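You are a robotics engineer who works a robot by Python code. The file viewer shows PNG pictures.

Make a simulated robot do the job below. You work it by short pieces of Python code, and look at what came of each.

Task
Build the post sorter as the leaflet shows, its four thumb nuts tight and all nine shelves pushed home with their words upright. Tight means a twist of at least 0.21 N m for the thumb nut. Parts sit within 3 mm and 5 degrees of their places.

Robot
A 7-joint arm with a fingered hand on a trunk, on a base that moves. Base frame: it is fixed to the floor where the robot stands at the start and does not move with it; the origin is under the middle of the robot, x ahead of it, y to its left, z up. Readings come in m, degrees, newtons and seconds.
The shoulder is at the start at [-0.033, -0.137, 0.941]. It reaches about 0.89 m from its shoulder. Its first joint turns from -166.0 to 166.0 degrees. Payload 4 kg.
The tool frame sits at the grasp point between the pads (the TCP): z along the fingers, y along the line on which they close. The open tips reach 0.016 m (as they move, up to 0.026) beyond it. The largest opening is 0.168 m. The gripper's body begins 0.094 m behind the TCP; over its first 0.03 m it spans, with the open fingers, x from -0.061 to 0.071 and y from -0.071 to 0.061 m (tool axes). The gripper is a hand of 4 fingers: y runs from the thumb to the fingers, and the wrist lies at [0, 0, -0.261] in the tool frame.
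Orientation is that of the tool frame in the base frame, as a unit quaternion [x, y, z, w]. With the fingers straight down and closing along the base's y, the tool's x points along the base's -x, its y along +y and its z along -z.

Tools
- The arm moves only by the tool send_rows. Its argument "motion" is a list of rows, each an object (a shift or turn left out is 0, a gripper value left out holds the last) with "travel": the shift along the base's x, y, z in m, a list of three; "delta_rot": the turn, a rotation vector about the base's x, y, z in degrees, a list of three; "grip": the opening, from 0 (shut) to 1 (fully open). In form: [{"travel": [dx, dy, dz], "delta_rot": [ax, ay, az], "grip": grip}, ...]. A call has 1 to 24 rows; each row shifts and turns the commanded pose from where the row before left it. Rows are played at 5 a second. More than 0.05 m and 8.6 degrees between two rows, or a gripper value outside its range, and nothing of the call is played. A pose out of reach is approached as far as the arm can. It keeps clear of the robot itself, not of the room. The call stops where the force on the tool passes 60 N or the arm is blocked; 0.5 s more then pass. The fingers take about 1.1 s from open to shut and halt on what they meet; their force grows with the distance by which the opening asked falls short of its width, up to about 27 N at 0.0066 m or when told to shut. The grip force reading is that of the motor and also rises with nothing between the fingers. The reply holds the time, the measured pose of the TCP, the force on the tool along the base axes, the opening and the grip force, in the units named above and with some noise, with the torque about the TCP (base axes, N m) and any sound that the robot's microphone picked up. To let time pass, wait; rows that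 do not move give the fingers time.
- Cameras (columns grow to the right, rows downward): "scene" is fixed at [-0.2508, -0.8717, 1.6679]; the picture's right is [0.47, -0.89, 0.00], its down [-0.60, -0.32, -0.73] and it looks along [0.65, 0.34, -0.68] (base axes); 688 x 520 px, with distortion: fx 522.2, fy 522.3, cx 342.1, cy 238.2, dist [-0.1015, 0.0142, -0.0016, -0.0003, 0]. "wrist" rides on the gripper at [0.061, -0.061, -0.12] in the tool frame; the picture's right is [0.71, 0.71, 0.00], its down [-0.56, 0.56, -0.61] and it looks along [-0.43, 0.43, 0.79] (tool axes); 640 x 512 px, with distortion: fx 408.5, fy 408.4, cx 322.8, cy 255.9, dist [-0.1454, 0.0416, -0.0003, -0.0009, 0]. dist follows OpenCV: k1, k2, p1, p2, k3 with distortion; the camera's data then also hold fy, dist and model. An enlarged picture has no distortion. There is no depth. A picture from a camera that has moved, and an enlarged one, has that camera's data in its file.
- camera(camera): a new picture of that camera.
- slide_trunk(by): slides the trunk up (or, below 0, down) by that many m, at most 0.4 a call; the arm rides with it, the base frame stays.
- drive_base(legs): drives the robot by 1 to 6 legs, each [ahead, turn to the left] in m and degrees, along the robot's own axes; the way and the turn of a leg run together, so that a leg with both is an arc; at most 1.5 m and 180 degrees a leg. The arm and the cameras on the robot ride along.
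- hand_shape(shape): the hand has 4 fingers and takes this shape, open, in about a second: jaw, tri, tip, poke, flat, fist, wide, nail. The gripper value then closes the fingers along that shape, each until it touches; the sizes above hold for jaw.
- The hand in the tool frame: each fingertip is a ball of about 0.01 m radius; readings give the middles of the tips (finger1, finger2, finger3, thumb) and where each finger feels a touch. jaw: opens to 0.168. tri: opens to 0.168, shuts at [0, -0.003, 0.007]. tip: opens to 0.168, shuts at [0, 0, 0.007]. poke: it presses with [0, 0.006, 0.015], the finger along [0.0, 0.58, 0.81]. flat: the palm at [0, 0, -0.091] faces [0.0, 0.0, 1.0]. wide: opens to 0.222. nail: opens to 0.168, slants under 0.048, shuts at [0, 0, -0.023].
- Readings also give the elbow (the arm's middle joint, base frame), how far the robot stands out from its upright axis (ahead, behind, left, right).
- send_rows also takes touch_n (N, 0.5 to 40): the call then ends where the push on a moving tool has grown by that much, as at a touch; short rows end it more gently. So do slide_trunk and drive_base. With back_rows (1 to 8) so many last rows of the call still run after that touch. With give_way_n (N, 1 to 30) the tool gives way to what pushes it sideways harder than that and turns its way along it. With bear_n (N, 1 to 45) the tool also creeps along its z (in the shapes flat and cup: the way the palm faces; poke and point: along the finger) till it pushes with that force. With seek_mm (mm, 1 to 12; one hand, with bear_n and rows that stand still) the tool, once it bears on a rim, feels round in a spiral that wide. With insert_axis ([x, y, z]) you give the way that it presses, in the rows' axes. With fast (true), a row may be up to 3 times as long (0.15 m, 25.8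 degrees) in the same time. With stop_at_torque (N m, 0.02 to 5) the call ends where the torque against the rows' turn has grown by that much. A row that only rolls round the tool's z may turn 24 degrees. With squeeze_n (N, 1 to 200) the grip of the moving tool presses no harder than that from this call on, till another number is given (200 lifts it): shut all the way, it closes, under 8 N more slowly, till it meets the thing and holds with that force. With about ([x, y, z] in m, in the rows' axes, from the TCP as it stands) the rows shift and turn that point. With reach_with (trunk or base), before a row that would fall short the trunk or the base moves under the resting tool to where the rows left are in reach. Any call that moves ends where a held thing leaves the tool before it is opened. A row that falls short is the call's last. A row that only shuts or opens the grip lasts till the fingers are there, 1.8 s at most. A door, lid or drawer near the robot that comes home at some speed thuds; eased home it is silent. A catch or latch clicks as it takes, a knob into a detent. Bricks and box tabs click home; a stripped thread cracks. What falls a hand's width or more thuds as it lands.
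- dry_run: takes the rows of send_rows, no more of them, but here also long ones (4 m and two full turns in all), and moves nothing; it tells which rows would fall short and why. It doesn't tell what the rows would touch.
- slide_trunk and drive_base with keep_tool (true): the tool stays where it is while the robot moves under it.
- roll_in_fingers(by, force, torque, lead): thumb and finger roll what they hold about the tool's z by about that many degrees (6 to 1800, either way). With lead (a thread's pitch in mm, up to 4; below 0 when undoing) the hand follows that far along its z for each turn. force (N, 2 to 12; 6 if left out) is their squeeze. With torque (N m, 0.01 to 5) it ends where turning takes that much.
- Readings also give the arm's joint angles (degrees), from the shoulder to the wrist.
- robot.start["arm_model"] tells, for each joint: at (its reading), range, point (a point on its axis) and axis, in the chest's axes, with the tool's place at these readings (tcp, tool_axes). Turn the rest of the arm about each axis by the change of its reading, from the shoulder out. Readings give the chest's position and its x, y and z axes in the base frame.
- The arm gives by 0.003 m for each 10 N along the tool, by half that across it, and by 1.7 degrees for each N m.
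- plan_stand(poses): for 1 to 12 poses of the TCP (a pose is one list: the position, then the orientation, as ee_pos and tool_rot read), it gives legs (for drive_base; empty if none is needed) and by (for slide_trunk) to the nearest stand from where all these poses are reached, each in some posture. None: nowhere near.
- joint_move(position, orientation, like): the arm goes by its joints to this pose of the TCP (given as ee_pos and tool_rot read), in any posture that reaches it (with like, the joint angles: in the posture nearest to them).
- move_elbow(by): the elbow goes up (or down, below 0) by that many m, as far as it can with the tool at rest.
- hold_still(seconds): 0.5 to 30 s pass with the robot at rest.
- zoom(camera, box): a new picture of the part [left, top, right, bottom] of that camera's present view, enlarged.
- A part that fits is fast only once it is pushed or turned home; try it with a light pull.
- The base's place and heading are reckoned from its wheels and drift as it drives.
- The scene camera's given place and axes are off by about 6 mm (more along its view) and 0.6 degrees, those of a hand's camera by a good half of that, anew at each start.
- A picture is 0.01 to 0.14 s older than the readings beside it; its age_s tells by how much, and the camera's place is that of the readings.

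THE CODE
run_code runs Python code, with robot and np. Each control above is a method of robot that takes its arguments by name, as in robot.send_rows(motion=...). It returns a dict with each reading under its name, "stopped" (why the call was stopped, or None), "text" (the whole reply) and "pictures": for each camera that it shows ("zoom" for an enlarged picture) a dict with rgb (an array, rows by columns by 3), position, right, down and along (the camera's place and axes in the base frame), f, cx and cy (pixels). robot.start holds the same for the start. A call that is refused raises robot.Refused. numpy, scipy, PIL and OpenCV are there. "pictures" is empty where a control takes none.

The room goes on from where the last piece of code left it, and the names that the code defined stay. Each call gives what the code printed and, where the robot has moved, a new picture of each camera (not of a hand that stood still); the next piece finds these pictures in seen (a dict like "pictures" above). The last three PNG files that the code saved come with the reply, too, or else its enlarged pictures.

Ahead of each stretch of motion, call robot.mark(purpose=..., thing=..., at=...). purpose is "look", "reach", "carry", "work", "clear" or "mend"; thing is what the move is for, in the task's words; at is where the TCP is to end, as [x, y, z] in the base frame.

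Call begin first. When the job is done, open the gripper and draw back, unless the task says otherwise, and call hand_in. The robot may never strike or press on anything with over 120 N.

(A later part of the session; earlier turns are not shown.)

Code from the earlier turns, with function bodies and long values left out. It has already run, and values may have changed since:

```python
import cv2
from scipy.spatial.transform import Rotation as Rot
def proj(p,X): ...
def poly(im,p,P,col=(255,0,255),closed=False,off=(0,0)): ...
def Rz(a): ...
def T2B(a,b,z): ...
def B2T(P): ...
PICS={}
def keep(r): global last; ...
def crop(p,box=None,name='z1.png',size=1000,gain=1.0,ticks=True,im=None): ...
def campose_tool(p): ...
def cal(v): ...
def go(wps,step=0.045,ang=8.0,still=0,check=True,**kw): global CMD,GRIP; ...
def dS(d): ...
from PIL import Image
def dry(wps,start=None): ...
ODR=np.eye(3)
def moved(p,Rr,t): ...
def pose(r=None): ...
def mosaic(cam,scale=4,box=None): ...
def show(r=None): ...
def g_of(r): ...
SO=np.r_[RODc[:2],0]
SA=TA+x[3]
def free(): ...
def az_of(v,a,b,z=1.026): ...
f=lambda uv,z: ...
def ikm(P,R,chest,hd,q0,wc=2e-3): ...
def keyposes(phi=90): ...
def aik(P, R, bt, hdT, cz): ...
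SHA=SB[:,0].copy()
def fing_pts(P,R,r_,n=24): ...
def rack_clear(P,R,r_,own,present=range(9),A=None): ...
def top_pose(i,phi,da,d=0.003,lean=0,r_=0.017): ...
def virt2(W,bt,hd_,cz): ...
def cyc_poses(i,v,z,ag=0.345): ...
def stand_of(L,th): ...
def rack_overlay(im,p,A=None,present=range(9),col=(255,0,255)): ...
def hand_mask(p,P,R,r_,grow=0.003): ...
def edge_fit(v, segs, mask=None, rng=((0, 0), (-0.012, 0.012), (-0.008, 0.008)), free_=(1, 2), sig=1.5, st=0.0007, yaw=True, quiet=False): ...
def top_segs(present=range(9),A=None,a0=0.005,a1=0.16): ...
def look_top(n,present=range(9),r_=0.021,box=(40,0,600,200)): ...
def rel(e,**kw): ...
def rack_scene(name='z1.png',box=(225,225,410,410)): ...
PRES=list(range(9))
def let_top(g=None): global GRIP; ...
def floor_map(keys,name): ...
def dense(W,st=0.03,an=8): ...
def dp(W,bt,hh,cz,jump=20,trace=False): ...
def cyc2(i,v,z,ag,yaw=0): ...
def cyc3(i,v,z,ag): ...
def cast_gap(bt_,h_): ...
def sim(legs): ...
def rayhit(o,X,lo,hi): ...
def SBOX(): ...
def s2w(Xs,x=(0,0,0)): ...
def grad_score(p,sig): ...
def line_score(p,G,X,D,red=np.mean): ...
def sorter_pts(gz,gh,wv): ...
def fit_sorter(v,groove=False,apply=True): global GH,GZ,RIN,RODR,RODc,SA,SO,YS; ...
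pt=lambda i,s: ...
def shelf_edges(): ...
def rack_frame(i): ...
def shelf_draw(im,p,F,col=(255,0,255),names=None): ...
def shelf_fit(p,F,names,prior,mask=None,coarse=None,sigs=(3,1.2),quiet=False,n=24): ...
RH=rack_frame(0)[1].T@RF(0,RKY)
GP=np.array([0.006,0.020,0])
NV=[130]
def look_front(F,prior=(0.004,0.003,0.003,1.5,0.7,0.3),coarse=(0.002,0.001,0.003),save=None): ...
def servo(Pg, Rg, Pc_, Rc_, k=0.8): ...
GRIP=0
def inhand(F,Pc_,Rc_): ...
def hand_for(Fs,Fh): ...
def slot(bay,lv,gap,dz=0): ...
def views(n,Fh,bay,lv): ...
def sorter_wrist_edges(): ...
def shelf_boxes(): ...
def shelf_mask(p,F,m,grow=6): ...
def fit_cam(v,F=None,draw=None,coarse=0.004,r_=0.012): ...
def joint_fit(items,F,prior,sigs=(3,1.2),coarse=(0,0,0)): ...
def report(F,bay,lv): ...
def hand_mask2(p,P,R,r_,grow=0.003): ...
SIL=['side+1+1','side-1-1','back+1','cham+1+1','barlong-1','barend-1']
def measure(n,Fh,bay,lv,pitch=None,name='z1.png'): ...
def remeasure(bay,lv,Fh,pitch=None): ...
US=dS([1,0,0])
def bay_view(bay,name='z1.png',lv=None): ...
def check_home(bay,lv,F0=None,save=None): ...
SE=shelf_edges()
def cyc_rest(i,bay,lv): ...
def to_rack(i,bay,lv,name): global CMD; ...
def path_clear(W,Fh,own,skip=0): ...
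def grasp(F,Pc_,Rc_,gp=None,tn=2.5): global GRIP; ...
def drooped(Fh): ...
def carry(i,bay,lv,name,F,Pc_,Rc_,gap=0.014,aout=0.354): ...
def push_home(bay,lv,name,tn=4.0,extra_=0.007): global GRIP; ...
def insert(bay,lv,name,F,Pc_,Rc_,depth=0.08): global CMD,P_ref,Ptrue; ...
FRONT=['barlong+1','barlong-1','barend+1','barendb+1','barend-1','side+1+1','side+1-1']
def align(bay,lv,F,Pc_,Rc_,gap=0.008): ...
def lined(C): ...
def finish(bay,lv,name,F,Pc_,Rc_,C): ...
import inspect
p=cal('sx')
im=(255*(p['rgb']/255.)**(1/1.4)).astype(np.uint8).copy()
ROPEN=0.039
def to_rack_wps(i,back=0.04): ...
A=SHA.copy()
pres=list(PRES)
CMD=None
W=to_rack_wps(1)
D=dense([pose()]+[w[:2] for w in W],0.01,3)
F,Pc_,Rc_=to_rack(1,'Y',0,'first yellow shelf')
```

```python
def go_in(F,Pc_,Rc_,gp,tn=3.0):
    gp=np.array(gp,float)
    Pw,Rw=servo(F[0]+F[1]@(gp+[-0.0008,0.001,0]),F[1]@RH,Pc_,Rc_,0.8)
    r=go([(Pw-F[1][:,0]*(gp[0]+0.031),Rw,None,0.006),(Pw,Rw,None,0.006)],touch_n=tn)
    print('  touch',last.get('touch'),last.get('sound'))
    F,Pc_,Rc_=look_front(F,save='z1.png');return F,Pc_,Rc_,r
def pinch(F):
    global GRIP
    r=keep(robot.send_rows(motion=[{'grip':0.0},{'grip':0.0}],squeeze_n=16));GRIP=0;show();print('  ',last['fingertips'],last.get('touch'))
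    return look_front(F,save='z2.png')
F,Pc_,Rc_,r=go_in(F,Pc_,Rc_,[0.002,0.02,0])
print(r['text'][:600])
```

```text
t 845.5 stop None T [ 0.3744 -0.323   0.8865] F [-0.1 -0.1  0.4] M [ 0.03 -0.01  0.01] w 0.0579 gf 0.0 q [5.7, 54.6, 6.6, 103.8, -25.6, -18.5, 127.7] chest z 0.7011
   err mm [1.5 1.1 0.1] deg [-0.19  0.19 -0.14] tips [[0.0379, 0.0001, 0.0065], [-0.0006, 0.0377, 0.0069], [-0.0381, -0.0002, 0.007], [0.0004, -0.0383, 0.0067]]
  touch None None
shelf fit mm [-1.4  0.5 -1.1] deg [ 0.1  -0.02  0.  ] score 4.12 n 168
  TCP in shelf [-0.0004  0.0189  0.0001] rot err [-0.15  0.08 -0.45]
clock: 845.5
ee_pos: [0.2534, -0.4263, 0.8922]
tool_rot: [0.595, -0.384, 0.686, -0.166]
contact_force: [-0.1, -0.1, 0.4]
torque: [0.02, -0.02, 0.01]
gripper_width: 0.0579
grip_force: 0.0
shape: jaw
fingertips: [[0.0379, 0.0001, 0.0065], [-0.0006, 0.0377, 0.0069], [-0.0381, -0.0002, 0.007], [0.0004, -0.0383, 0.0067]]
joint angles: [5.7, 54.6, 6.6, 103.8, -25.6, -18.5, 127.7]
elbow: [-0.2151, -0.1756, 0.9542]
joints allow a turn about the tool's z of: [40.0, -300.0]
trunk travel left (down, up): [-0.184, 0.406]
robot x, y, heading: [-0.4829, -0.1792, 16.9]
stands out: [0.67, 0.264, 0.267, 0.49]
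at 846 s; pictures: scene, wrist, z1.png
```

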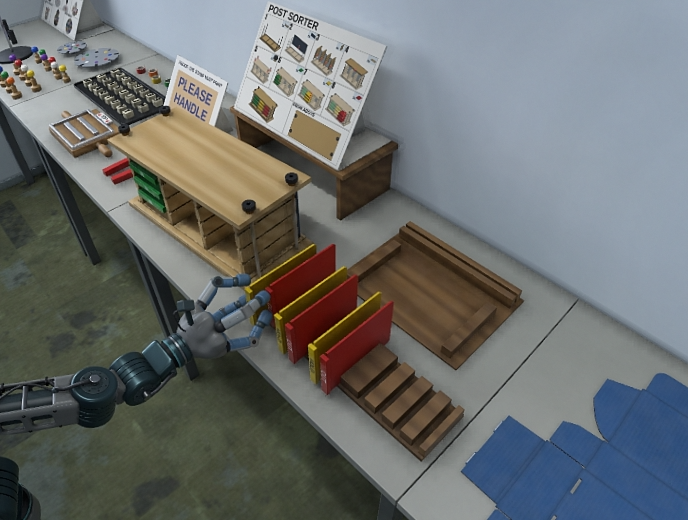

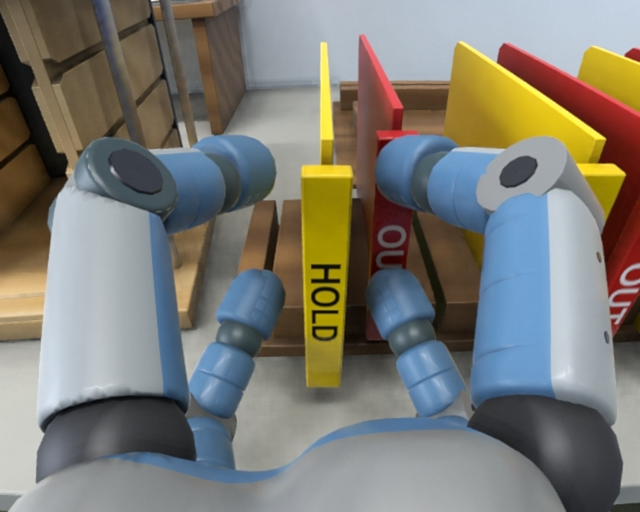

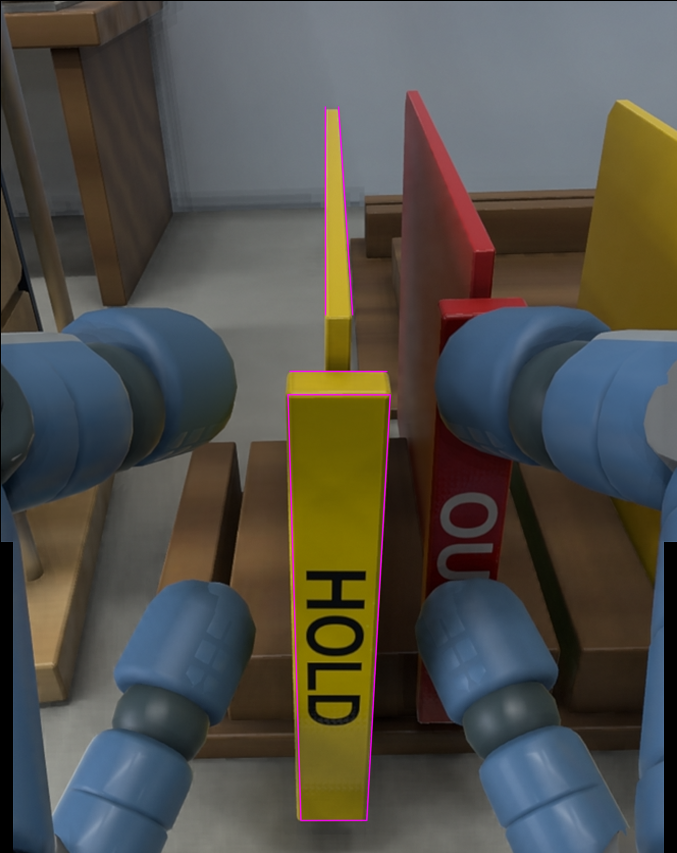

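```python
C0,R_=CMD
r=go([(C0+F[1][:,0]*0.003,R_,None,0.003)],touch_n=2.5,check=False)
assert not r['stopped']
F,Pc_,Rc_=pinch(F)
```

```text
t 846.5 stop stopped in row 1: the force on the tool changed by as much as was asked; the commanded pose now lies on the row's line, as far along as the tool got T [ 0.3746 -0.3233  0.8876] F [-0.5  0.4 -0.8] M [-0.03  0.01 -0.01] w 0.0578 gf 0.0 q [5.8, 54.4, 7.0, 103.3, -25.4, -18.3, 127.8] chest z 0.7011
   ['touch: [-, [-0.0005, 0.0402, 0.0179], -, -]', "stopped in row 1: the force on the tool changed by as much as was asked; the commanded pose now lies on the row's line, as far along as the tool got"]
   err mm [-1.3  0.8  1.2] deg [-0.19  0.19 -0.14] tips [[0.0383, -0.0003, 0.0069], [-0.0006, 0.0377, 0.0069], [-0.0381, -0.0002, 0.007], [0.0004, -0.0383, 0.0067]]
Traceback (most recent call last):
  File "code281", line 4, in <module>
    assert not r['stopped']
           ^^^^^^^^^^^^^^^^
AssertionError
at 847 s; pictures: scene, wrist
```

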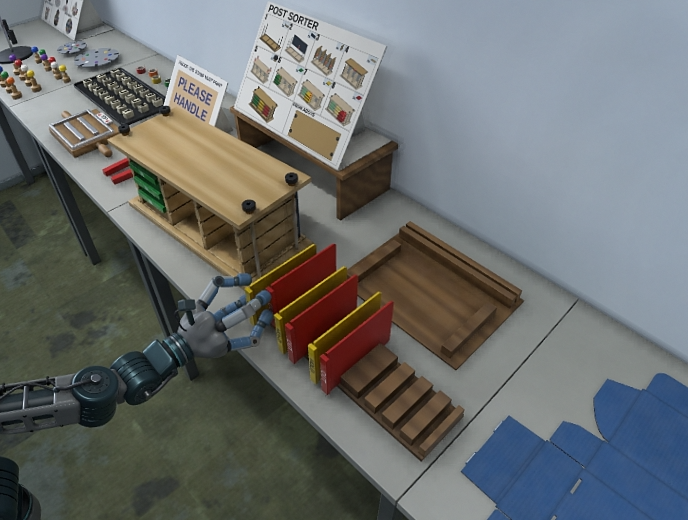

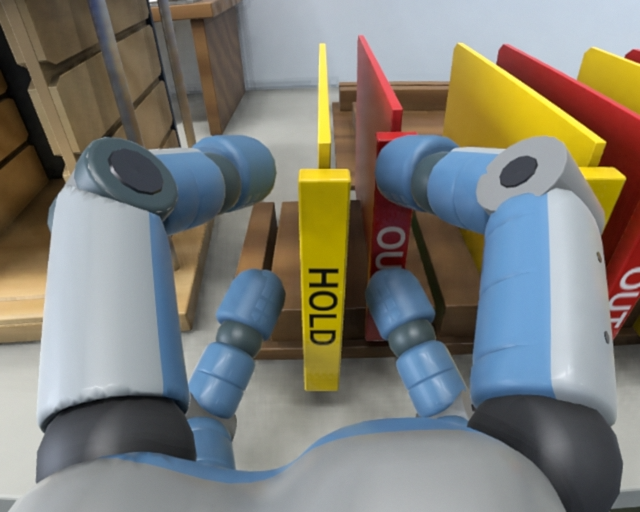

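```python
def snug(F,adv=0.0035):
    global GRIP,CMD
    g=g_of(0.0235);d=(ODR.T@(F[1][:,0]*adv)).tolist()
    r=keep(robot.send_rows(motion=[{'grip':g},{'travel':d},{'travel':[0,0,0]}],touch_n=3));GRIP=g;show();print('  ',last['fingertips'],last.get('touch'));CMD=None
    return r
r=snug(F)
F,Pc_,Rc_=pinch(F)
```

```text
t 848.6 stop None T [ 0.3787 -0.3238  0.8881] F [0.4 0.1 1. ] M [-0.03  0.01  0.01] w 0.0269 gf 0.0 q [5.9, 53.9, 7.5, 102.5, -25.1, -18.1, 128.1] chest z 0.7011
   [[0.0215, 0.0001, 0.0059], [-0.0004, 0.0217, 0.0056], [-0.0226, 0.0003, 0.0069], [-0.0003, -0.0218, 0.0074]] [None, [0.0063, 0.0266, 0.014], None, None]
t 850.3 stop None T [ 0.3784 -0.3239  0.8879] F [0.7 1.4 0. ] M [ 0.02 -0.06  0.03] w 0.0091 gf 11.2 q [6.0, 53.8, 7.7, 102.3, -25.1, -18.2, 128.1] chest z 0.7011
   [[0.014, 0.0009, 0.0057], [-0.0007, 0.0128, 0.0056], [-0.0135, 0.0, 0.0062], [-0.0006, -0.0118, 0.0055]] [[0.0093, -0.0047, 0.003], [-0.005, 0.0085, 0.0038], [-0.0083, 0.0037, 0.0043], [0.0039, -0.008, 0.0039]]
shelf fit mm [-1.  -1.1  0.9] deg [ 1.04 -0.25 -0.06] score 3.97 n 120
  TCP in shelf [0.0071 0.0196 0.0002] rot err [ 0.13 -0.07 -1.48]
at 850 s; pictures: scene, wrist, z2.png
```

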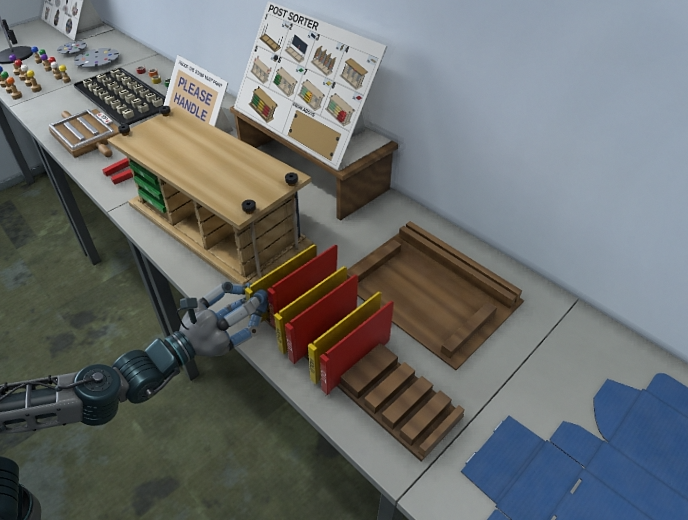

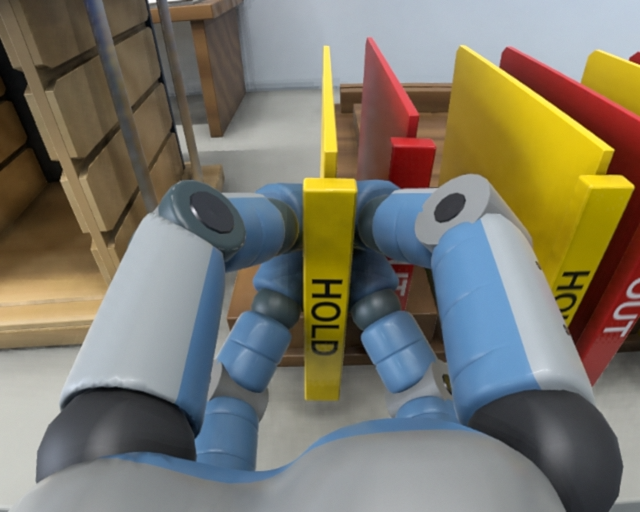

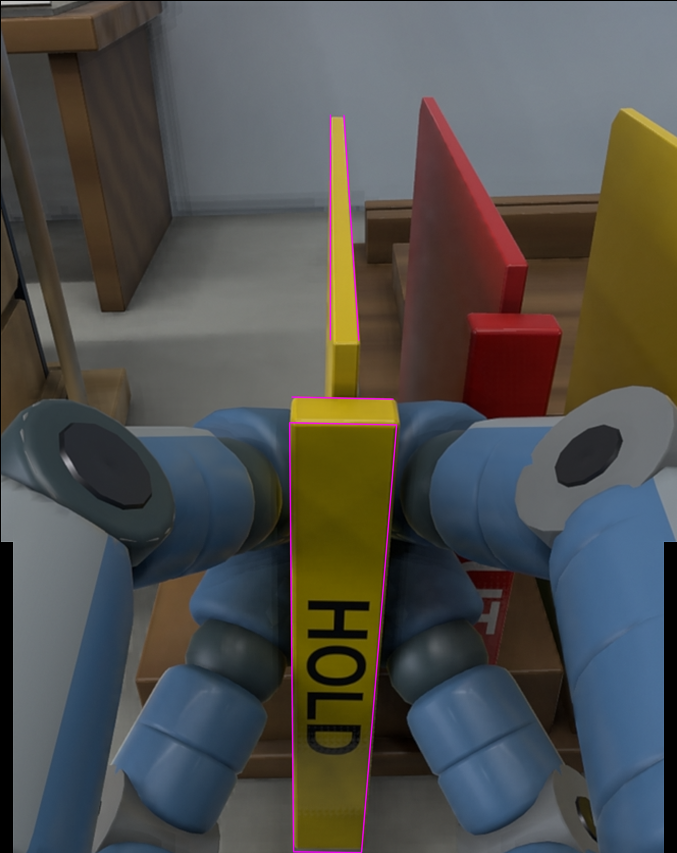

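```python
SHA[2]=0.400;CMD=pose()
F,Pc_,Rc_,C=carry(1,'Y',0,'first yellow shelf',F,Pc_,Rc_,gap=0.014)
print(lined(C))
```

```text
clear (0.0179, 'front')
t 856.3 stop None T [0.2402 0.005  0.8614] F [-0.1 -0.3 -1. ] M [ 0.02  0.07 -0.02] w 0.0098 gf 16.0 q [-36.9, 44.5, 1.4, 117.0, 25.7, -27.5, 54.5] chest z 0.7011
   ['mean force: [-0.19, 0.5, -0.64]', 'touch: [[0.0089, -0.005, 0.0035], [-0.0035, 0.0078, 0.0035], [-0.0079, 0.0047, 0.0049], [0.0035, -0.0072, 0.0046]]']
   err mm [-0.   0.7 -0.5] deg [0.05 0.01 0.25] tips [[0.0131, 0.0002, 0.005], [-0.0005, 0.012, 0.0053], [-0.0126, 0.0006, 0.0056], [-0.0003, -0.0115, 0.0059]]
shelf fit mm [-1.4  0.9  0.3] deg [-1.32 -0.49 -0.35] score 4.42 n 144
cam fit S mm [-1.2  3.2 -0.6] deg [-0.03  0.03  0.07] score 3.47 n 163
shelf fit mm [ 5.6 -0.4  0. ] deg [ 0.    0.   -1.42] score 3.97 n 121
shelf fit mm [ 0.   0.  -0.2] deg [ 0.23 -0.19  0.  ] score 5.11 n 72
vs groove mm: left [-12.5  -0.9   3.5] right [-15.4  -0.9   5.8] front [-182.4    3.1    2.8] rot [-1.05 -0.61 -1.34]
False
at 856 s; pictures: scene, wrist, z1.png
```

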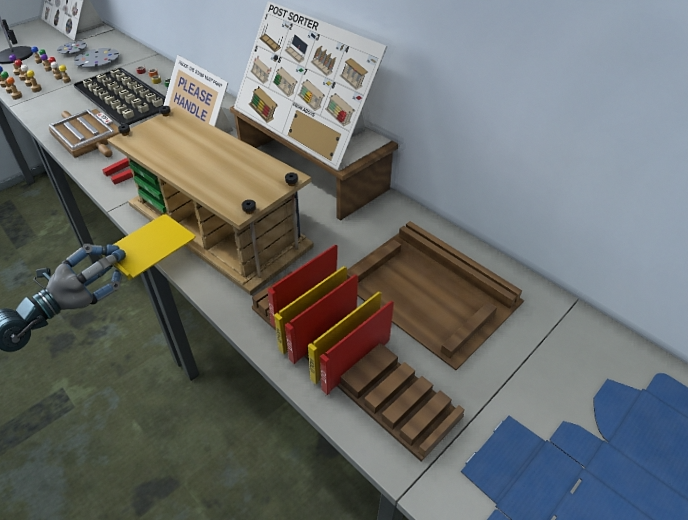

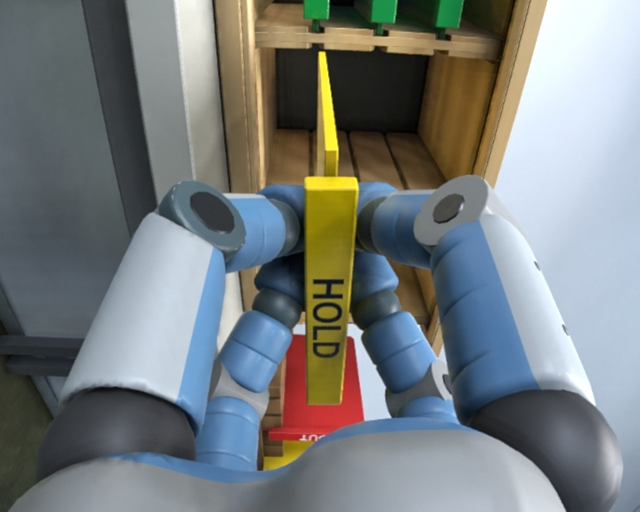

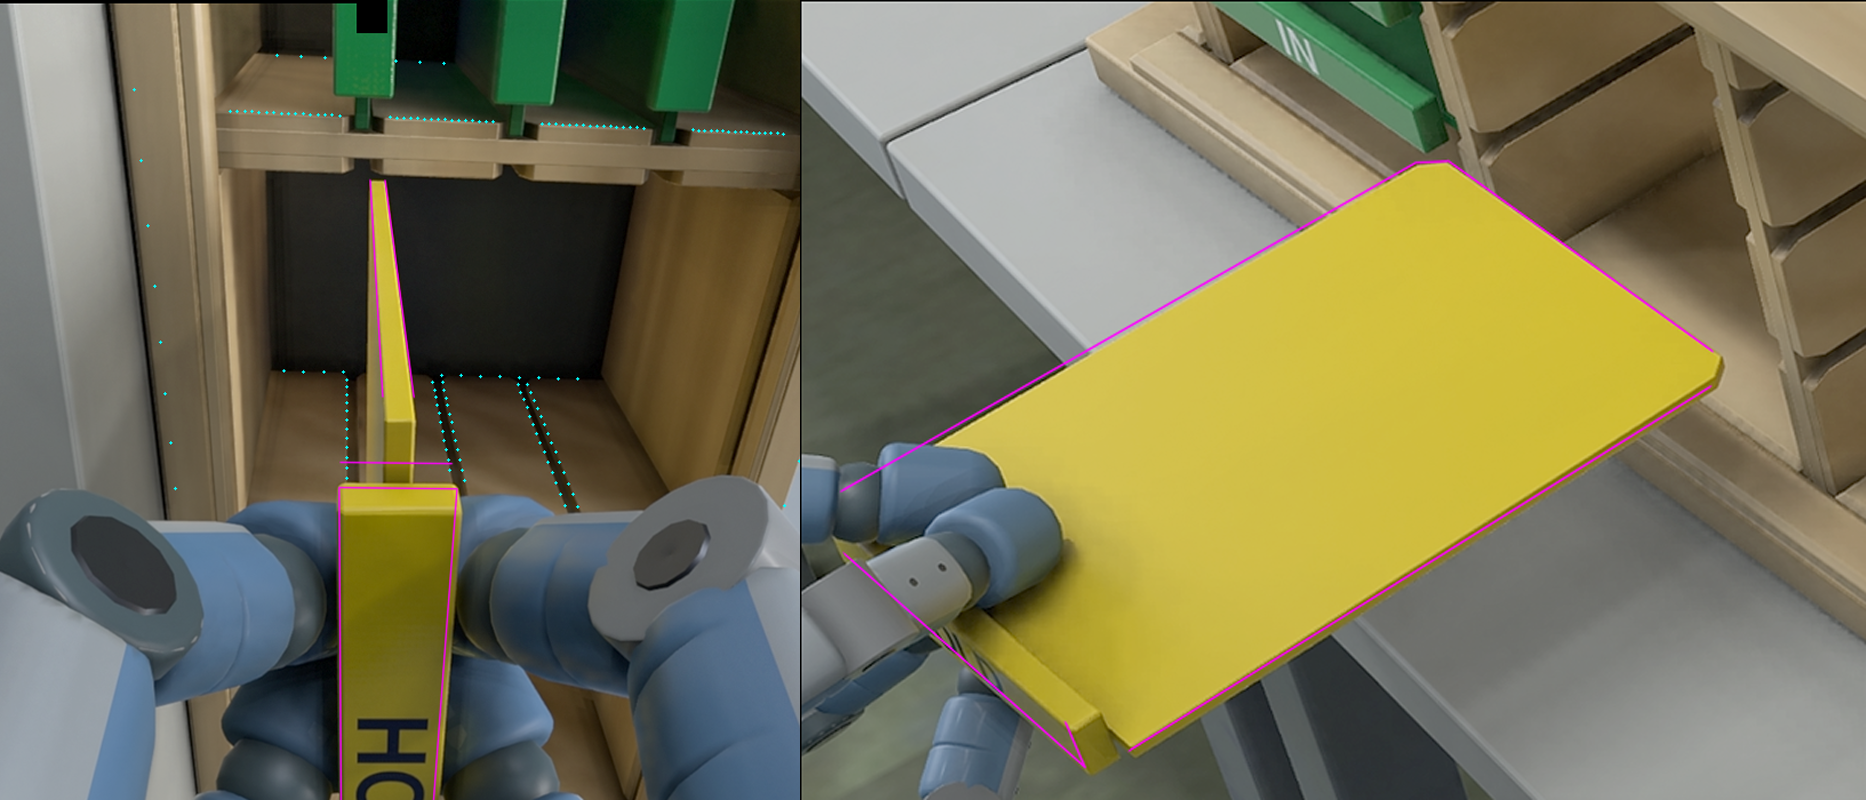

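```python
n=NV[0];vw,vs='w%d'%n,'s%d'%n;p=cal(vw);Pk,Rk=campose_tool(PICS[vw]);hm=hand_mask(p,Pk,Rk,0.012,0.0005)
F0=(F[0]-F[1][:,0]*0.0056-dS([-0.0012,0.0032,-0.0006]),F[1]@Rot.from_euler('z',1.42,degrees=True).as_matrix())
Fk=shelf_fit(p,F0,FRONT,(0.002,0.002,0.002,1.2,1.5,0.5),hm,sigs=(2.5,1.2));report(Fk,'Y',0)
print('TCP in shelf',(Fk[1].T@(Pk-Fk[0])).round(4))
ps=cal(vs);ims=(255*(ps['rgb']/255.)**(1/1.2)).astype(np.uint8).copy()
big=2;ims=cv2.resize(ims,None,fx=big,fy=big,interpolation=cv2.INTER_CUBIC);pb=dict(ps,f=ps['f']*big,cx=(ps['cx']+0.5)*big-0.5,cy=(ps['cy']+0.5)*big-0.5)
if 'fy' in pb: pb['fy']=ps['fy']*big
Image.fromarray(ims).save('z3.png')
shelf_draw(ims,pb,Fk,names=SIL+['side-1+1','barlong+1','barendb-1','barback+1','cham-1+1']);Image.fromarray(ims).save('z1.png')
imw=p['rgb'].copy();shelf_draw(imw,p,Fk,names=FRONT);X,D=sorter_wrist_edges()
o=(np.array(p['position'])-SO)@Rz(SA);vis=~np.any([rayhit(o,X,*b) for b in SBOX()+shelf_boxes()],0)
for u,w in proj(p,s2w(X[vis])):
    if abs(u)<5000 and abs(w)<5000: cv2.circle(imw,(int(round(u)),int(round(w))),1,(0,255,255),-1)
crop(p,(400,0,1100,700),'z2.png',1100,1.3,im=imw)
```

```text
shelf fit mm [-0.   0.  -0.2] deg [ 0.19  0.18 -0.11] score 4.46 n 145
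vs groove mm: left [-18.3  -0.1   3.5] right [-18.3  -0.1   5.4] front [-186.8    0.     3.2] rot [-0.87 -0.42 -0.03]
TCP in shelf [ 0.0082  0.0188 -0.0001]
at 856 s; pictures: z3.png, z1.png, z2.png
```

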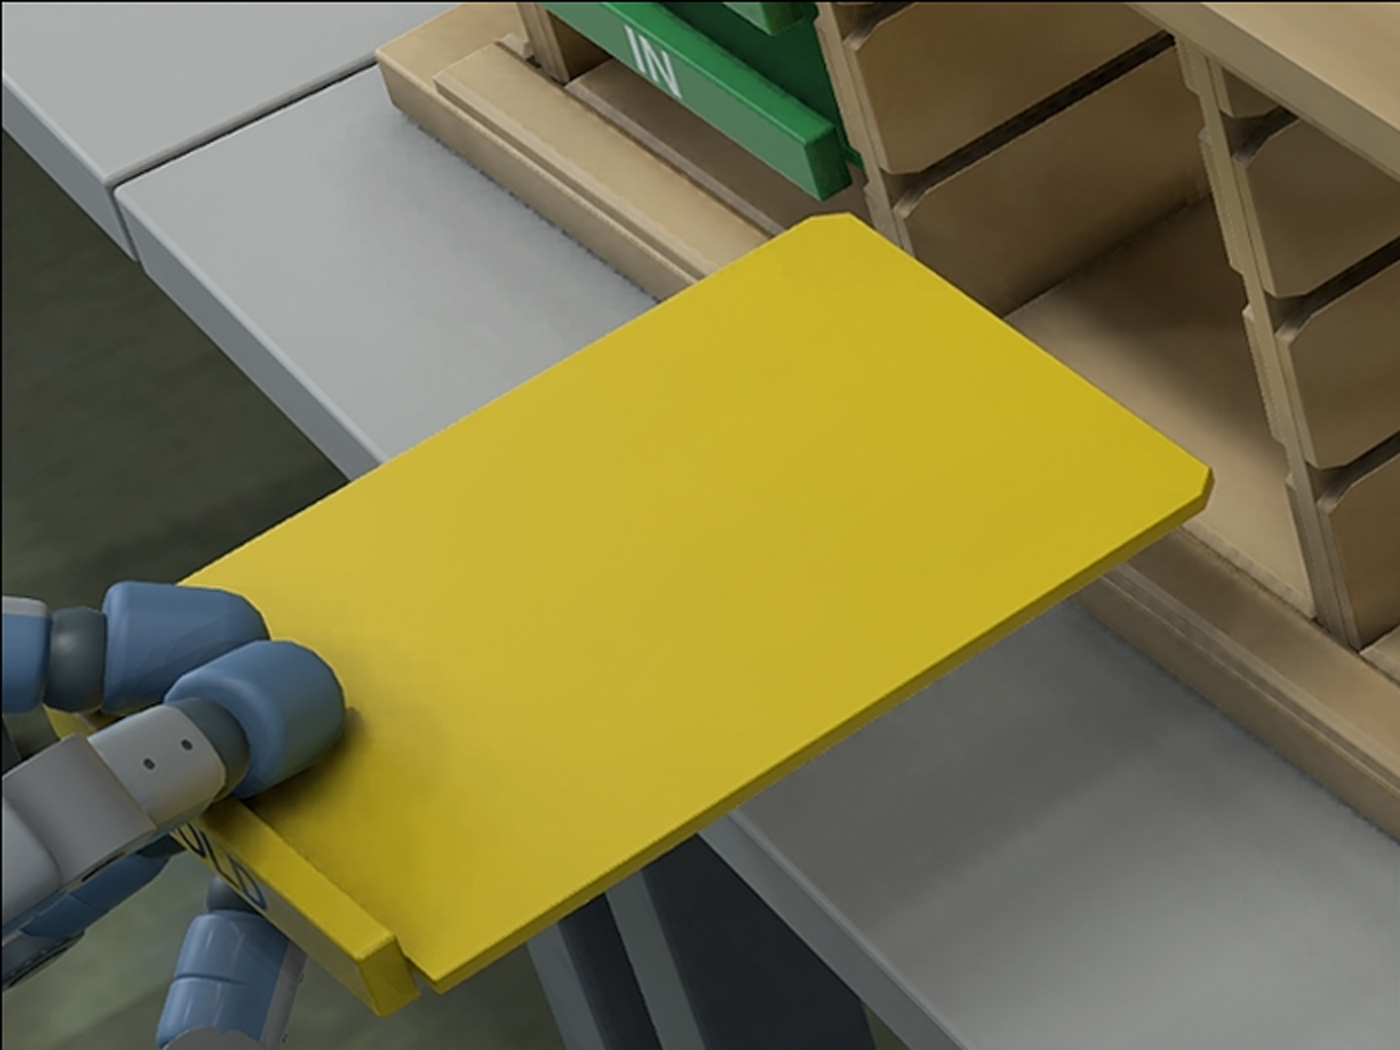

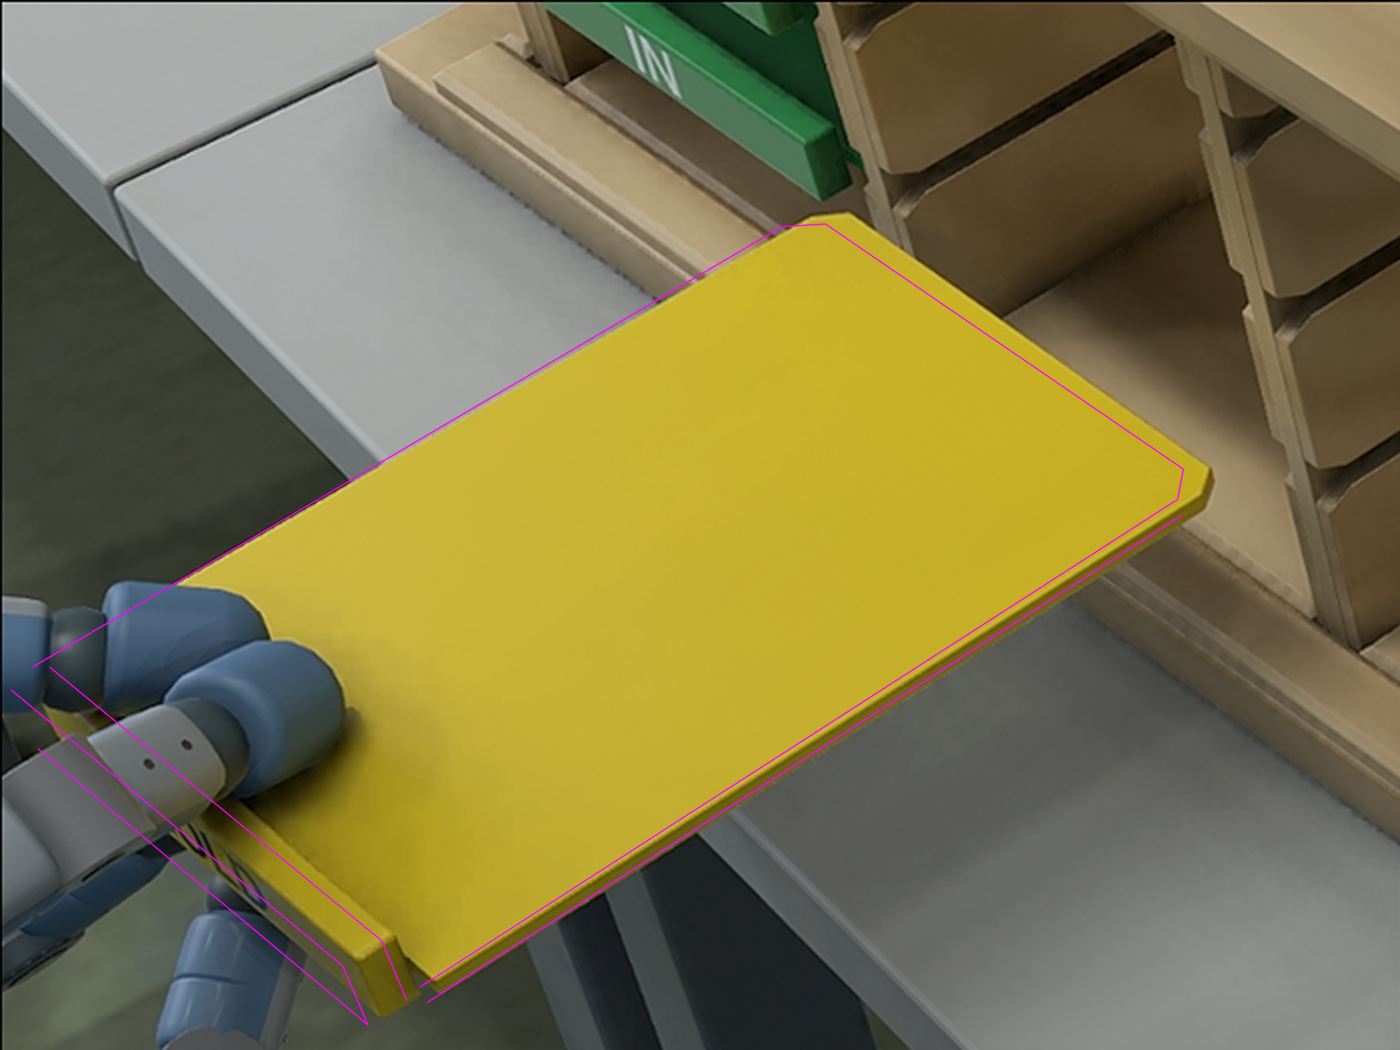

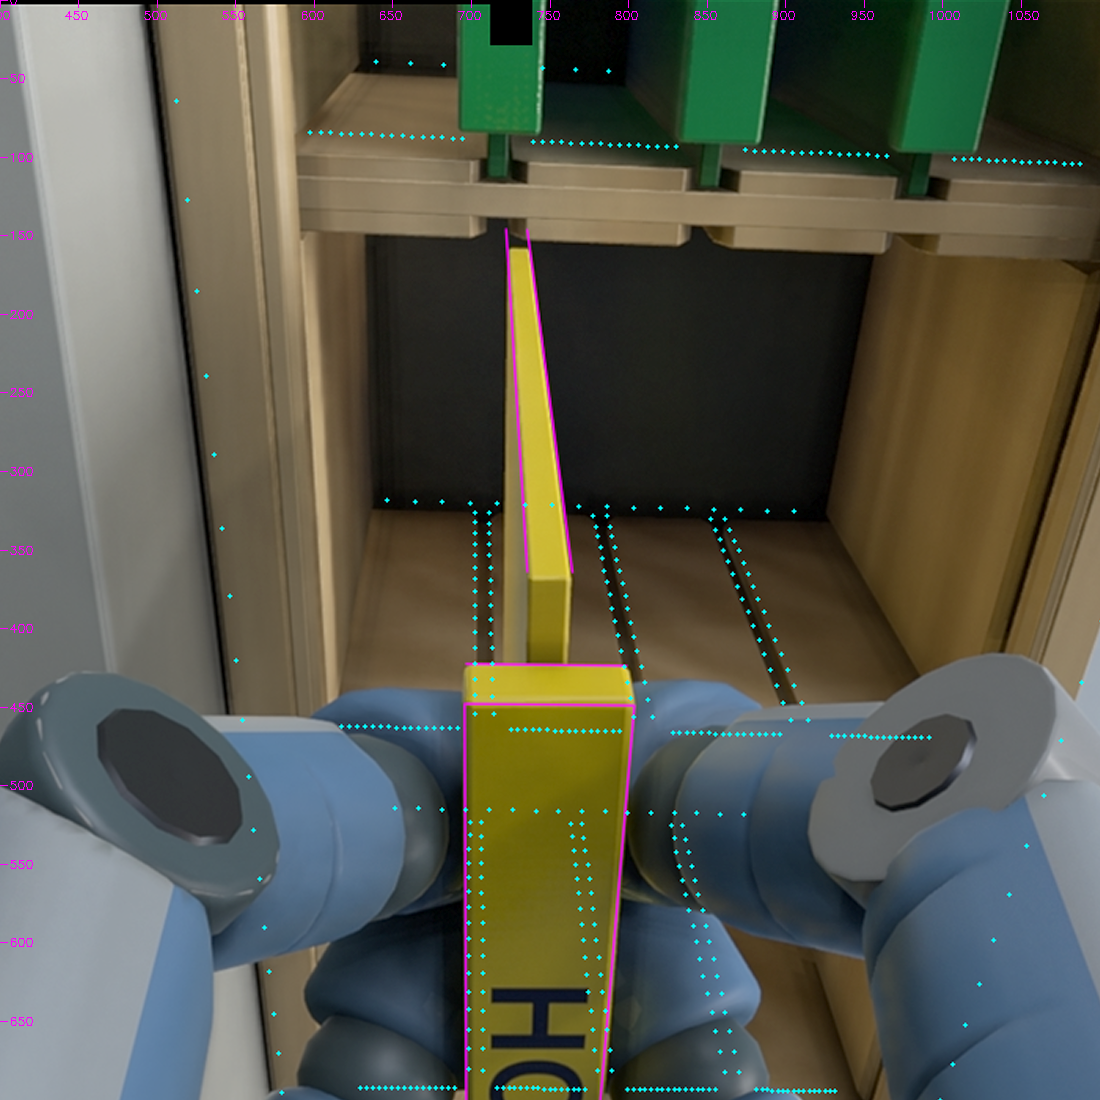

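```python
def measure(n,Fh,bay,lv,pitch=None,name='z1.png'):
    vw,vs='w%d'%n,'s%d'%n;p=cal(vw);Pc_,Rc_=campose_tool(PICS[vw]);F=(Pc_+Rc_@Fh[0],Rc_@Fh[1]);hm=hand_mask(p,Pc_,Rc_,0.012,0.0005)
    if pitch: F=(F[0]+F[1]@[0,0,0.013*np.radians(pitch)],F[1]@Rot.from_euler('y',pitch,degrees=True).as_matrix())
    F=shelf_fit(p,F,FRONT,(0.002,0.002,0.002,1.2,1.5,0.5),hm,sigs=(4,2.5,1.2));Fh=inhand(F,Pc_,Rc_)
    imw=(255*(p['rgb']/255.)**(1/1.3)).astype(np.uint8).copy();q,Pc_,Rc_=fit_cam(vw,F,imw);F=(Pc_+Rc_@Fh[0],Rc_@Fh[1])
    ps=cal(vs);m=hand_mask2(ps,Pc_,Rc_,0.012);best=None
    for yw in (-1.2,0,1.2):
        G=(F[0],F[1]@Rot.from_euler('z',yw,degrees=True).as_matrix())
        G=shelf_fit(ps,G,SIL,(0.008,0.008,0,0,0,2),m,coarse=(0.006,0.005,0),sigs=(3,1.2),quiet=True)
        X=np.vstack([np.linspace(*SE[k],26)[1:-1] for k in SIL]);D=np.vstack([np.tile((SE[k][1]-SE[k][0])/np.linalg.norm(SE[k][1]-SE[k][0]),(24,1)) for k in SIL])
        uv=proj(ps,G[0]+X@G[1].T);ok=m[np.clip(uv[:,1].astype(int),0,m.shape[0]-1),np.clip(uv[:,0].astype(int),0,m.shape[1]-1)]==0
        s=line_score(ps,grad_score(ps,1.2),G[0]+X[ok]@G[1].T,D[ok]@G[1].T)
        if best is None or s>best[0]: best=(s,G)
    G=best[1];print('scene fit mm',(F[1].T@(G[0]-F[0])*1000).round(1),'yaw',np.degrees(Rot.from_matrix(F[1].T@G[1]).as_rotvec()[2]).round(2),'score',round(float(best[0]),2))
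    dP=G[0]-F[0];F=G;Pc_=Pc_+dP;q=moved(q,np.eye(3),dP)
    F=shelf_fit(q,F,[k for k in FRONT if 'barend' not in k],(0,0,0.001,0.7,0.7,0),hm,sigs=(2,1.2))
    shelf_draw(imw,q,F,names=FRONT);ims=(255*(ps['rgb']/255.)**(1/1.5)).astype(np.uint8).copy();shelf_draw(ims,ps,F,names=SIL)
    a=cv2.resize(imw[:700,400:1100],(800,800),interpolation=cv2.INTER_CUBIC);b=cv2.resize(ims,(int(ims.shape[1]*800/ims.shape[0]),800),interpolation=cv2.INTER_CUBIC);Image.fromarray(np.hstack([a,b])).save(name)
    C=report(F,bay,lv);return F,Pc_,Rc_,C
F,Pc_,Rc_,C=measure(NV[0],inhand(Fk,Pk,Rk),'Y',0)
print('TCP in shelf',(F[1].T@(Pc_-F[0])).round(4))
```

```text
shelf fit mm [ 1.1 -0.9  0.6] deg [-0.41 -0.11 -0.7 ] score 4.54 n 144
cam fit S mm [-1.2  3.2 -0.6] deg [-0.03  0.03  0.07] score 3.47 n 163
scene fit mm [ 4.1 -0.7  0. ] yaw -0.66 score 3.98
shelf fit mm [ 0.  0. -0.] deg [-0.02 -0.09  0.  ] score 5.16 n 73
vs groove mm: left [-12.7  -2.1   3.6] right [-15.6  -2.1   6.5] front [-182.6    1.8    3.3] rot [-1.33 -0.6  -1.32]
TCP in shelf [ 0.0066  0.0199 -0.0006]
at 856 s; pictures: z1.png
```

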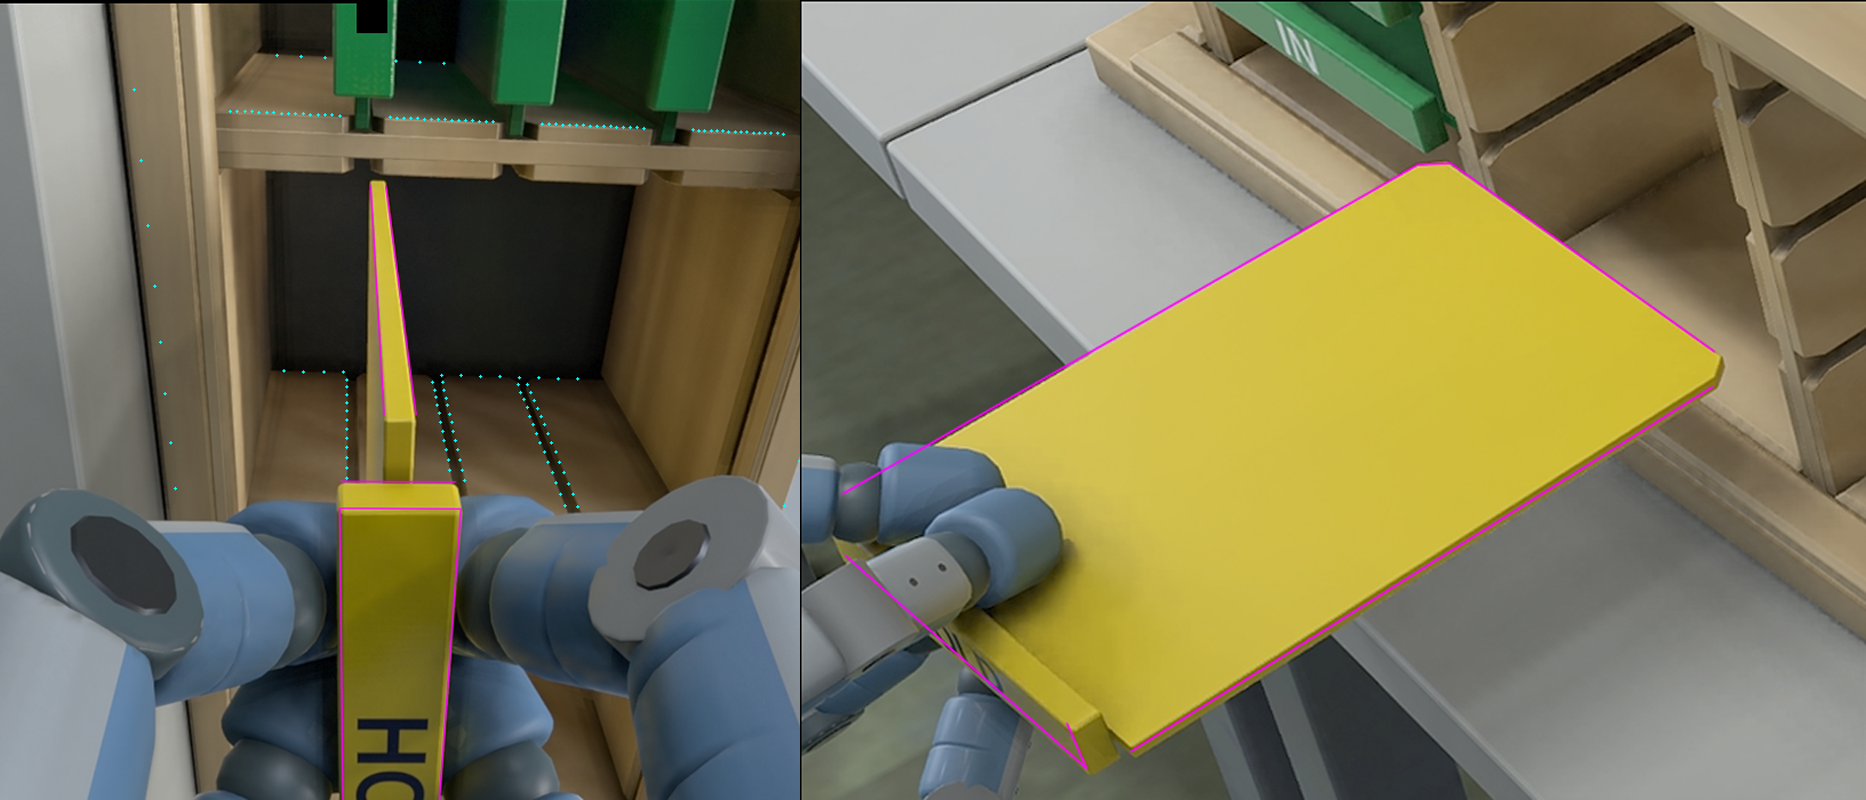

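```python
F,Pc_,Rc_,C=align('Y',0,F,Pc_,Rc_)
print(lined(C),'TCP in shelf',(F[1].T@(Pc_-F[0])).round(4))
```

```text
t 857.4 stop None T [0.2461 0.0047 0.8584] F [-0.5 -0.4 -1.4] M [-0.02  0.08  0.01] w 0.0098 gf 16.1 q [-35.2, 44.5, 1.1, 117.2, 22.7, -27.3, 54.4] chest z 0.7011
   ['touch: [[0.0094, -0.0041, 0.0026], [-0.0041, 0.0076, 0.0038], [-0.0082, 0.0045, 0.0055], [0.0042, -0.0068, 0.0043]]']
   err mm [ 0.1  1.6 -0.6] deg [ 0.05  0.19 -0.08] tips [[0.0131, 0.0002, 0.005], [-0.0005, 0.012, 0.0053], [-0.0126, 0.0006, 0.0056], [-0.0003, -0.0115, 0.0059]]
shelf fit mm [ 0.6 -0.5  0.1] deg [0.03 0.08 0.27] score 4.57 n 145
cam fit S mm [0.1 2.  1.6] deg [0.06 0.35 0.  ] score 3.37 n 157
scene fit mm [ 2.4 -1.1  0. ] yaw -0.24 score 3.86
shelf fit mm [ 0.  0. -0.] deg [-0.03 -0.04  0.  ] score 5.17 n 73
vs groove mm: left [-8.6 -2.7  1. ] right [-9.3 -2.8  0.8] front [-177.4   -1.8    2. ] rot [ 0.09  0.4  -0.31]
True TCP in shelf [ 0.006   0.0203 -0.0006]
at 857 s; pictures: scene, wrist, z1.png
```

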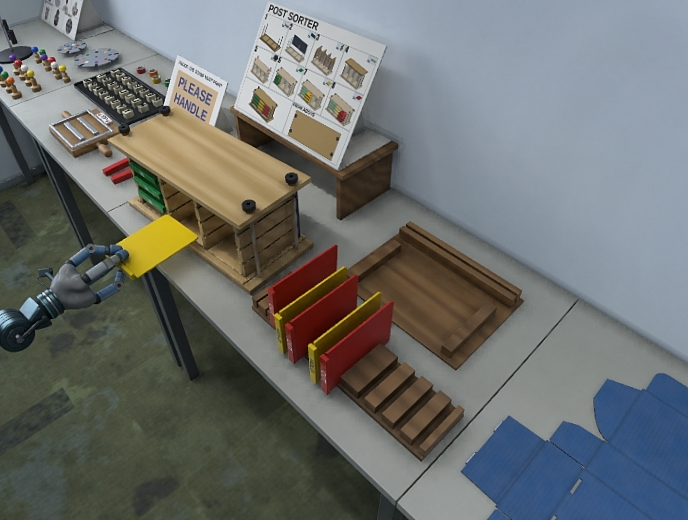

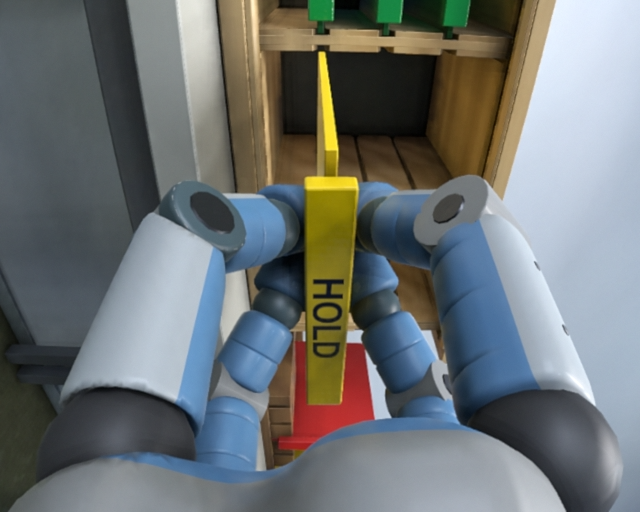

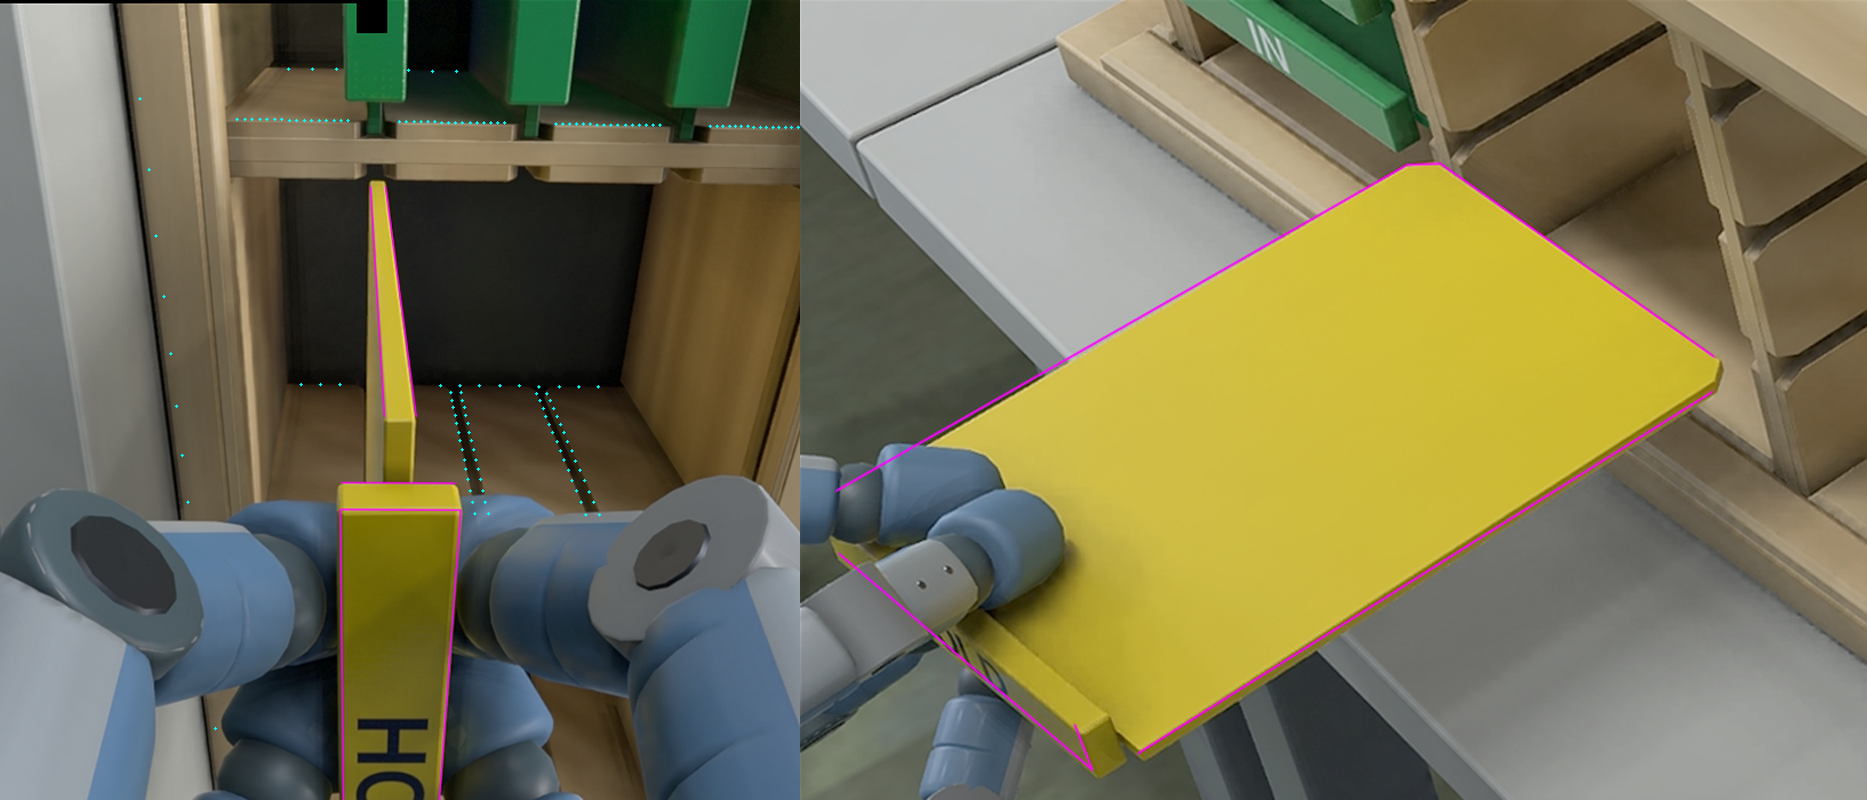

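```python
dep=insert('Y',0,'first yellow shelf',F,Pc_,Rc_)
```

```text
t 861.8 stop None T [0.3342 0.0125 0.8576] F [-0.8 -0.5 -0.5] M [ 0.02  0.04 -0.03] w 0.0098 gf 15.6 q [-26.3, 38.3, 14.9, 100.2, 18.8, -25.2, 51.7] chest z 0.7011
   ['touch: [[0.0091, -0.0042, 0.0039], [-0.0039, 0.0077, 0.005], [-0.0077, 0.0039, 0.0056], [0.0033, -0.0072, 0.0056]]']
   err mm [-0.1  0.2  0.4] deg [ 0.09  0.12 -0.01] tips [[0.0111, -0.0002, 0.0051], [-0.0005, 0.012, 0.0053], [-0.0126, 0.0006, 0.0056], [-0.0003, -0.0115, 0.0059]]
depth 0.0797
at 862 s; pictures: scene, wrist
```

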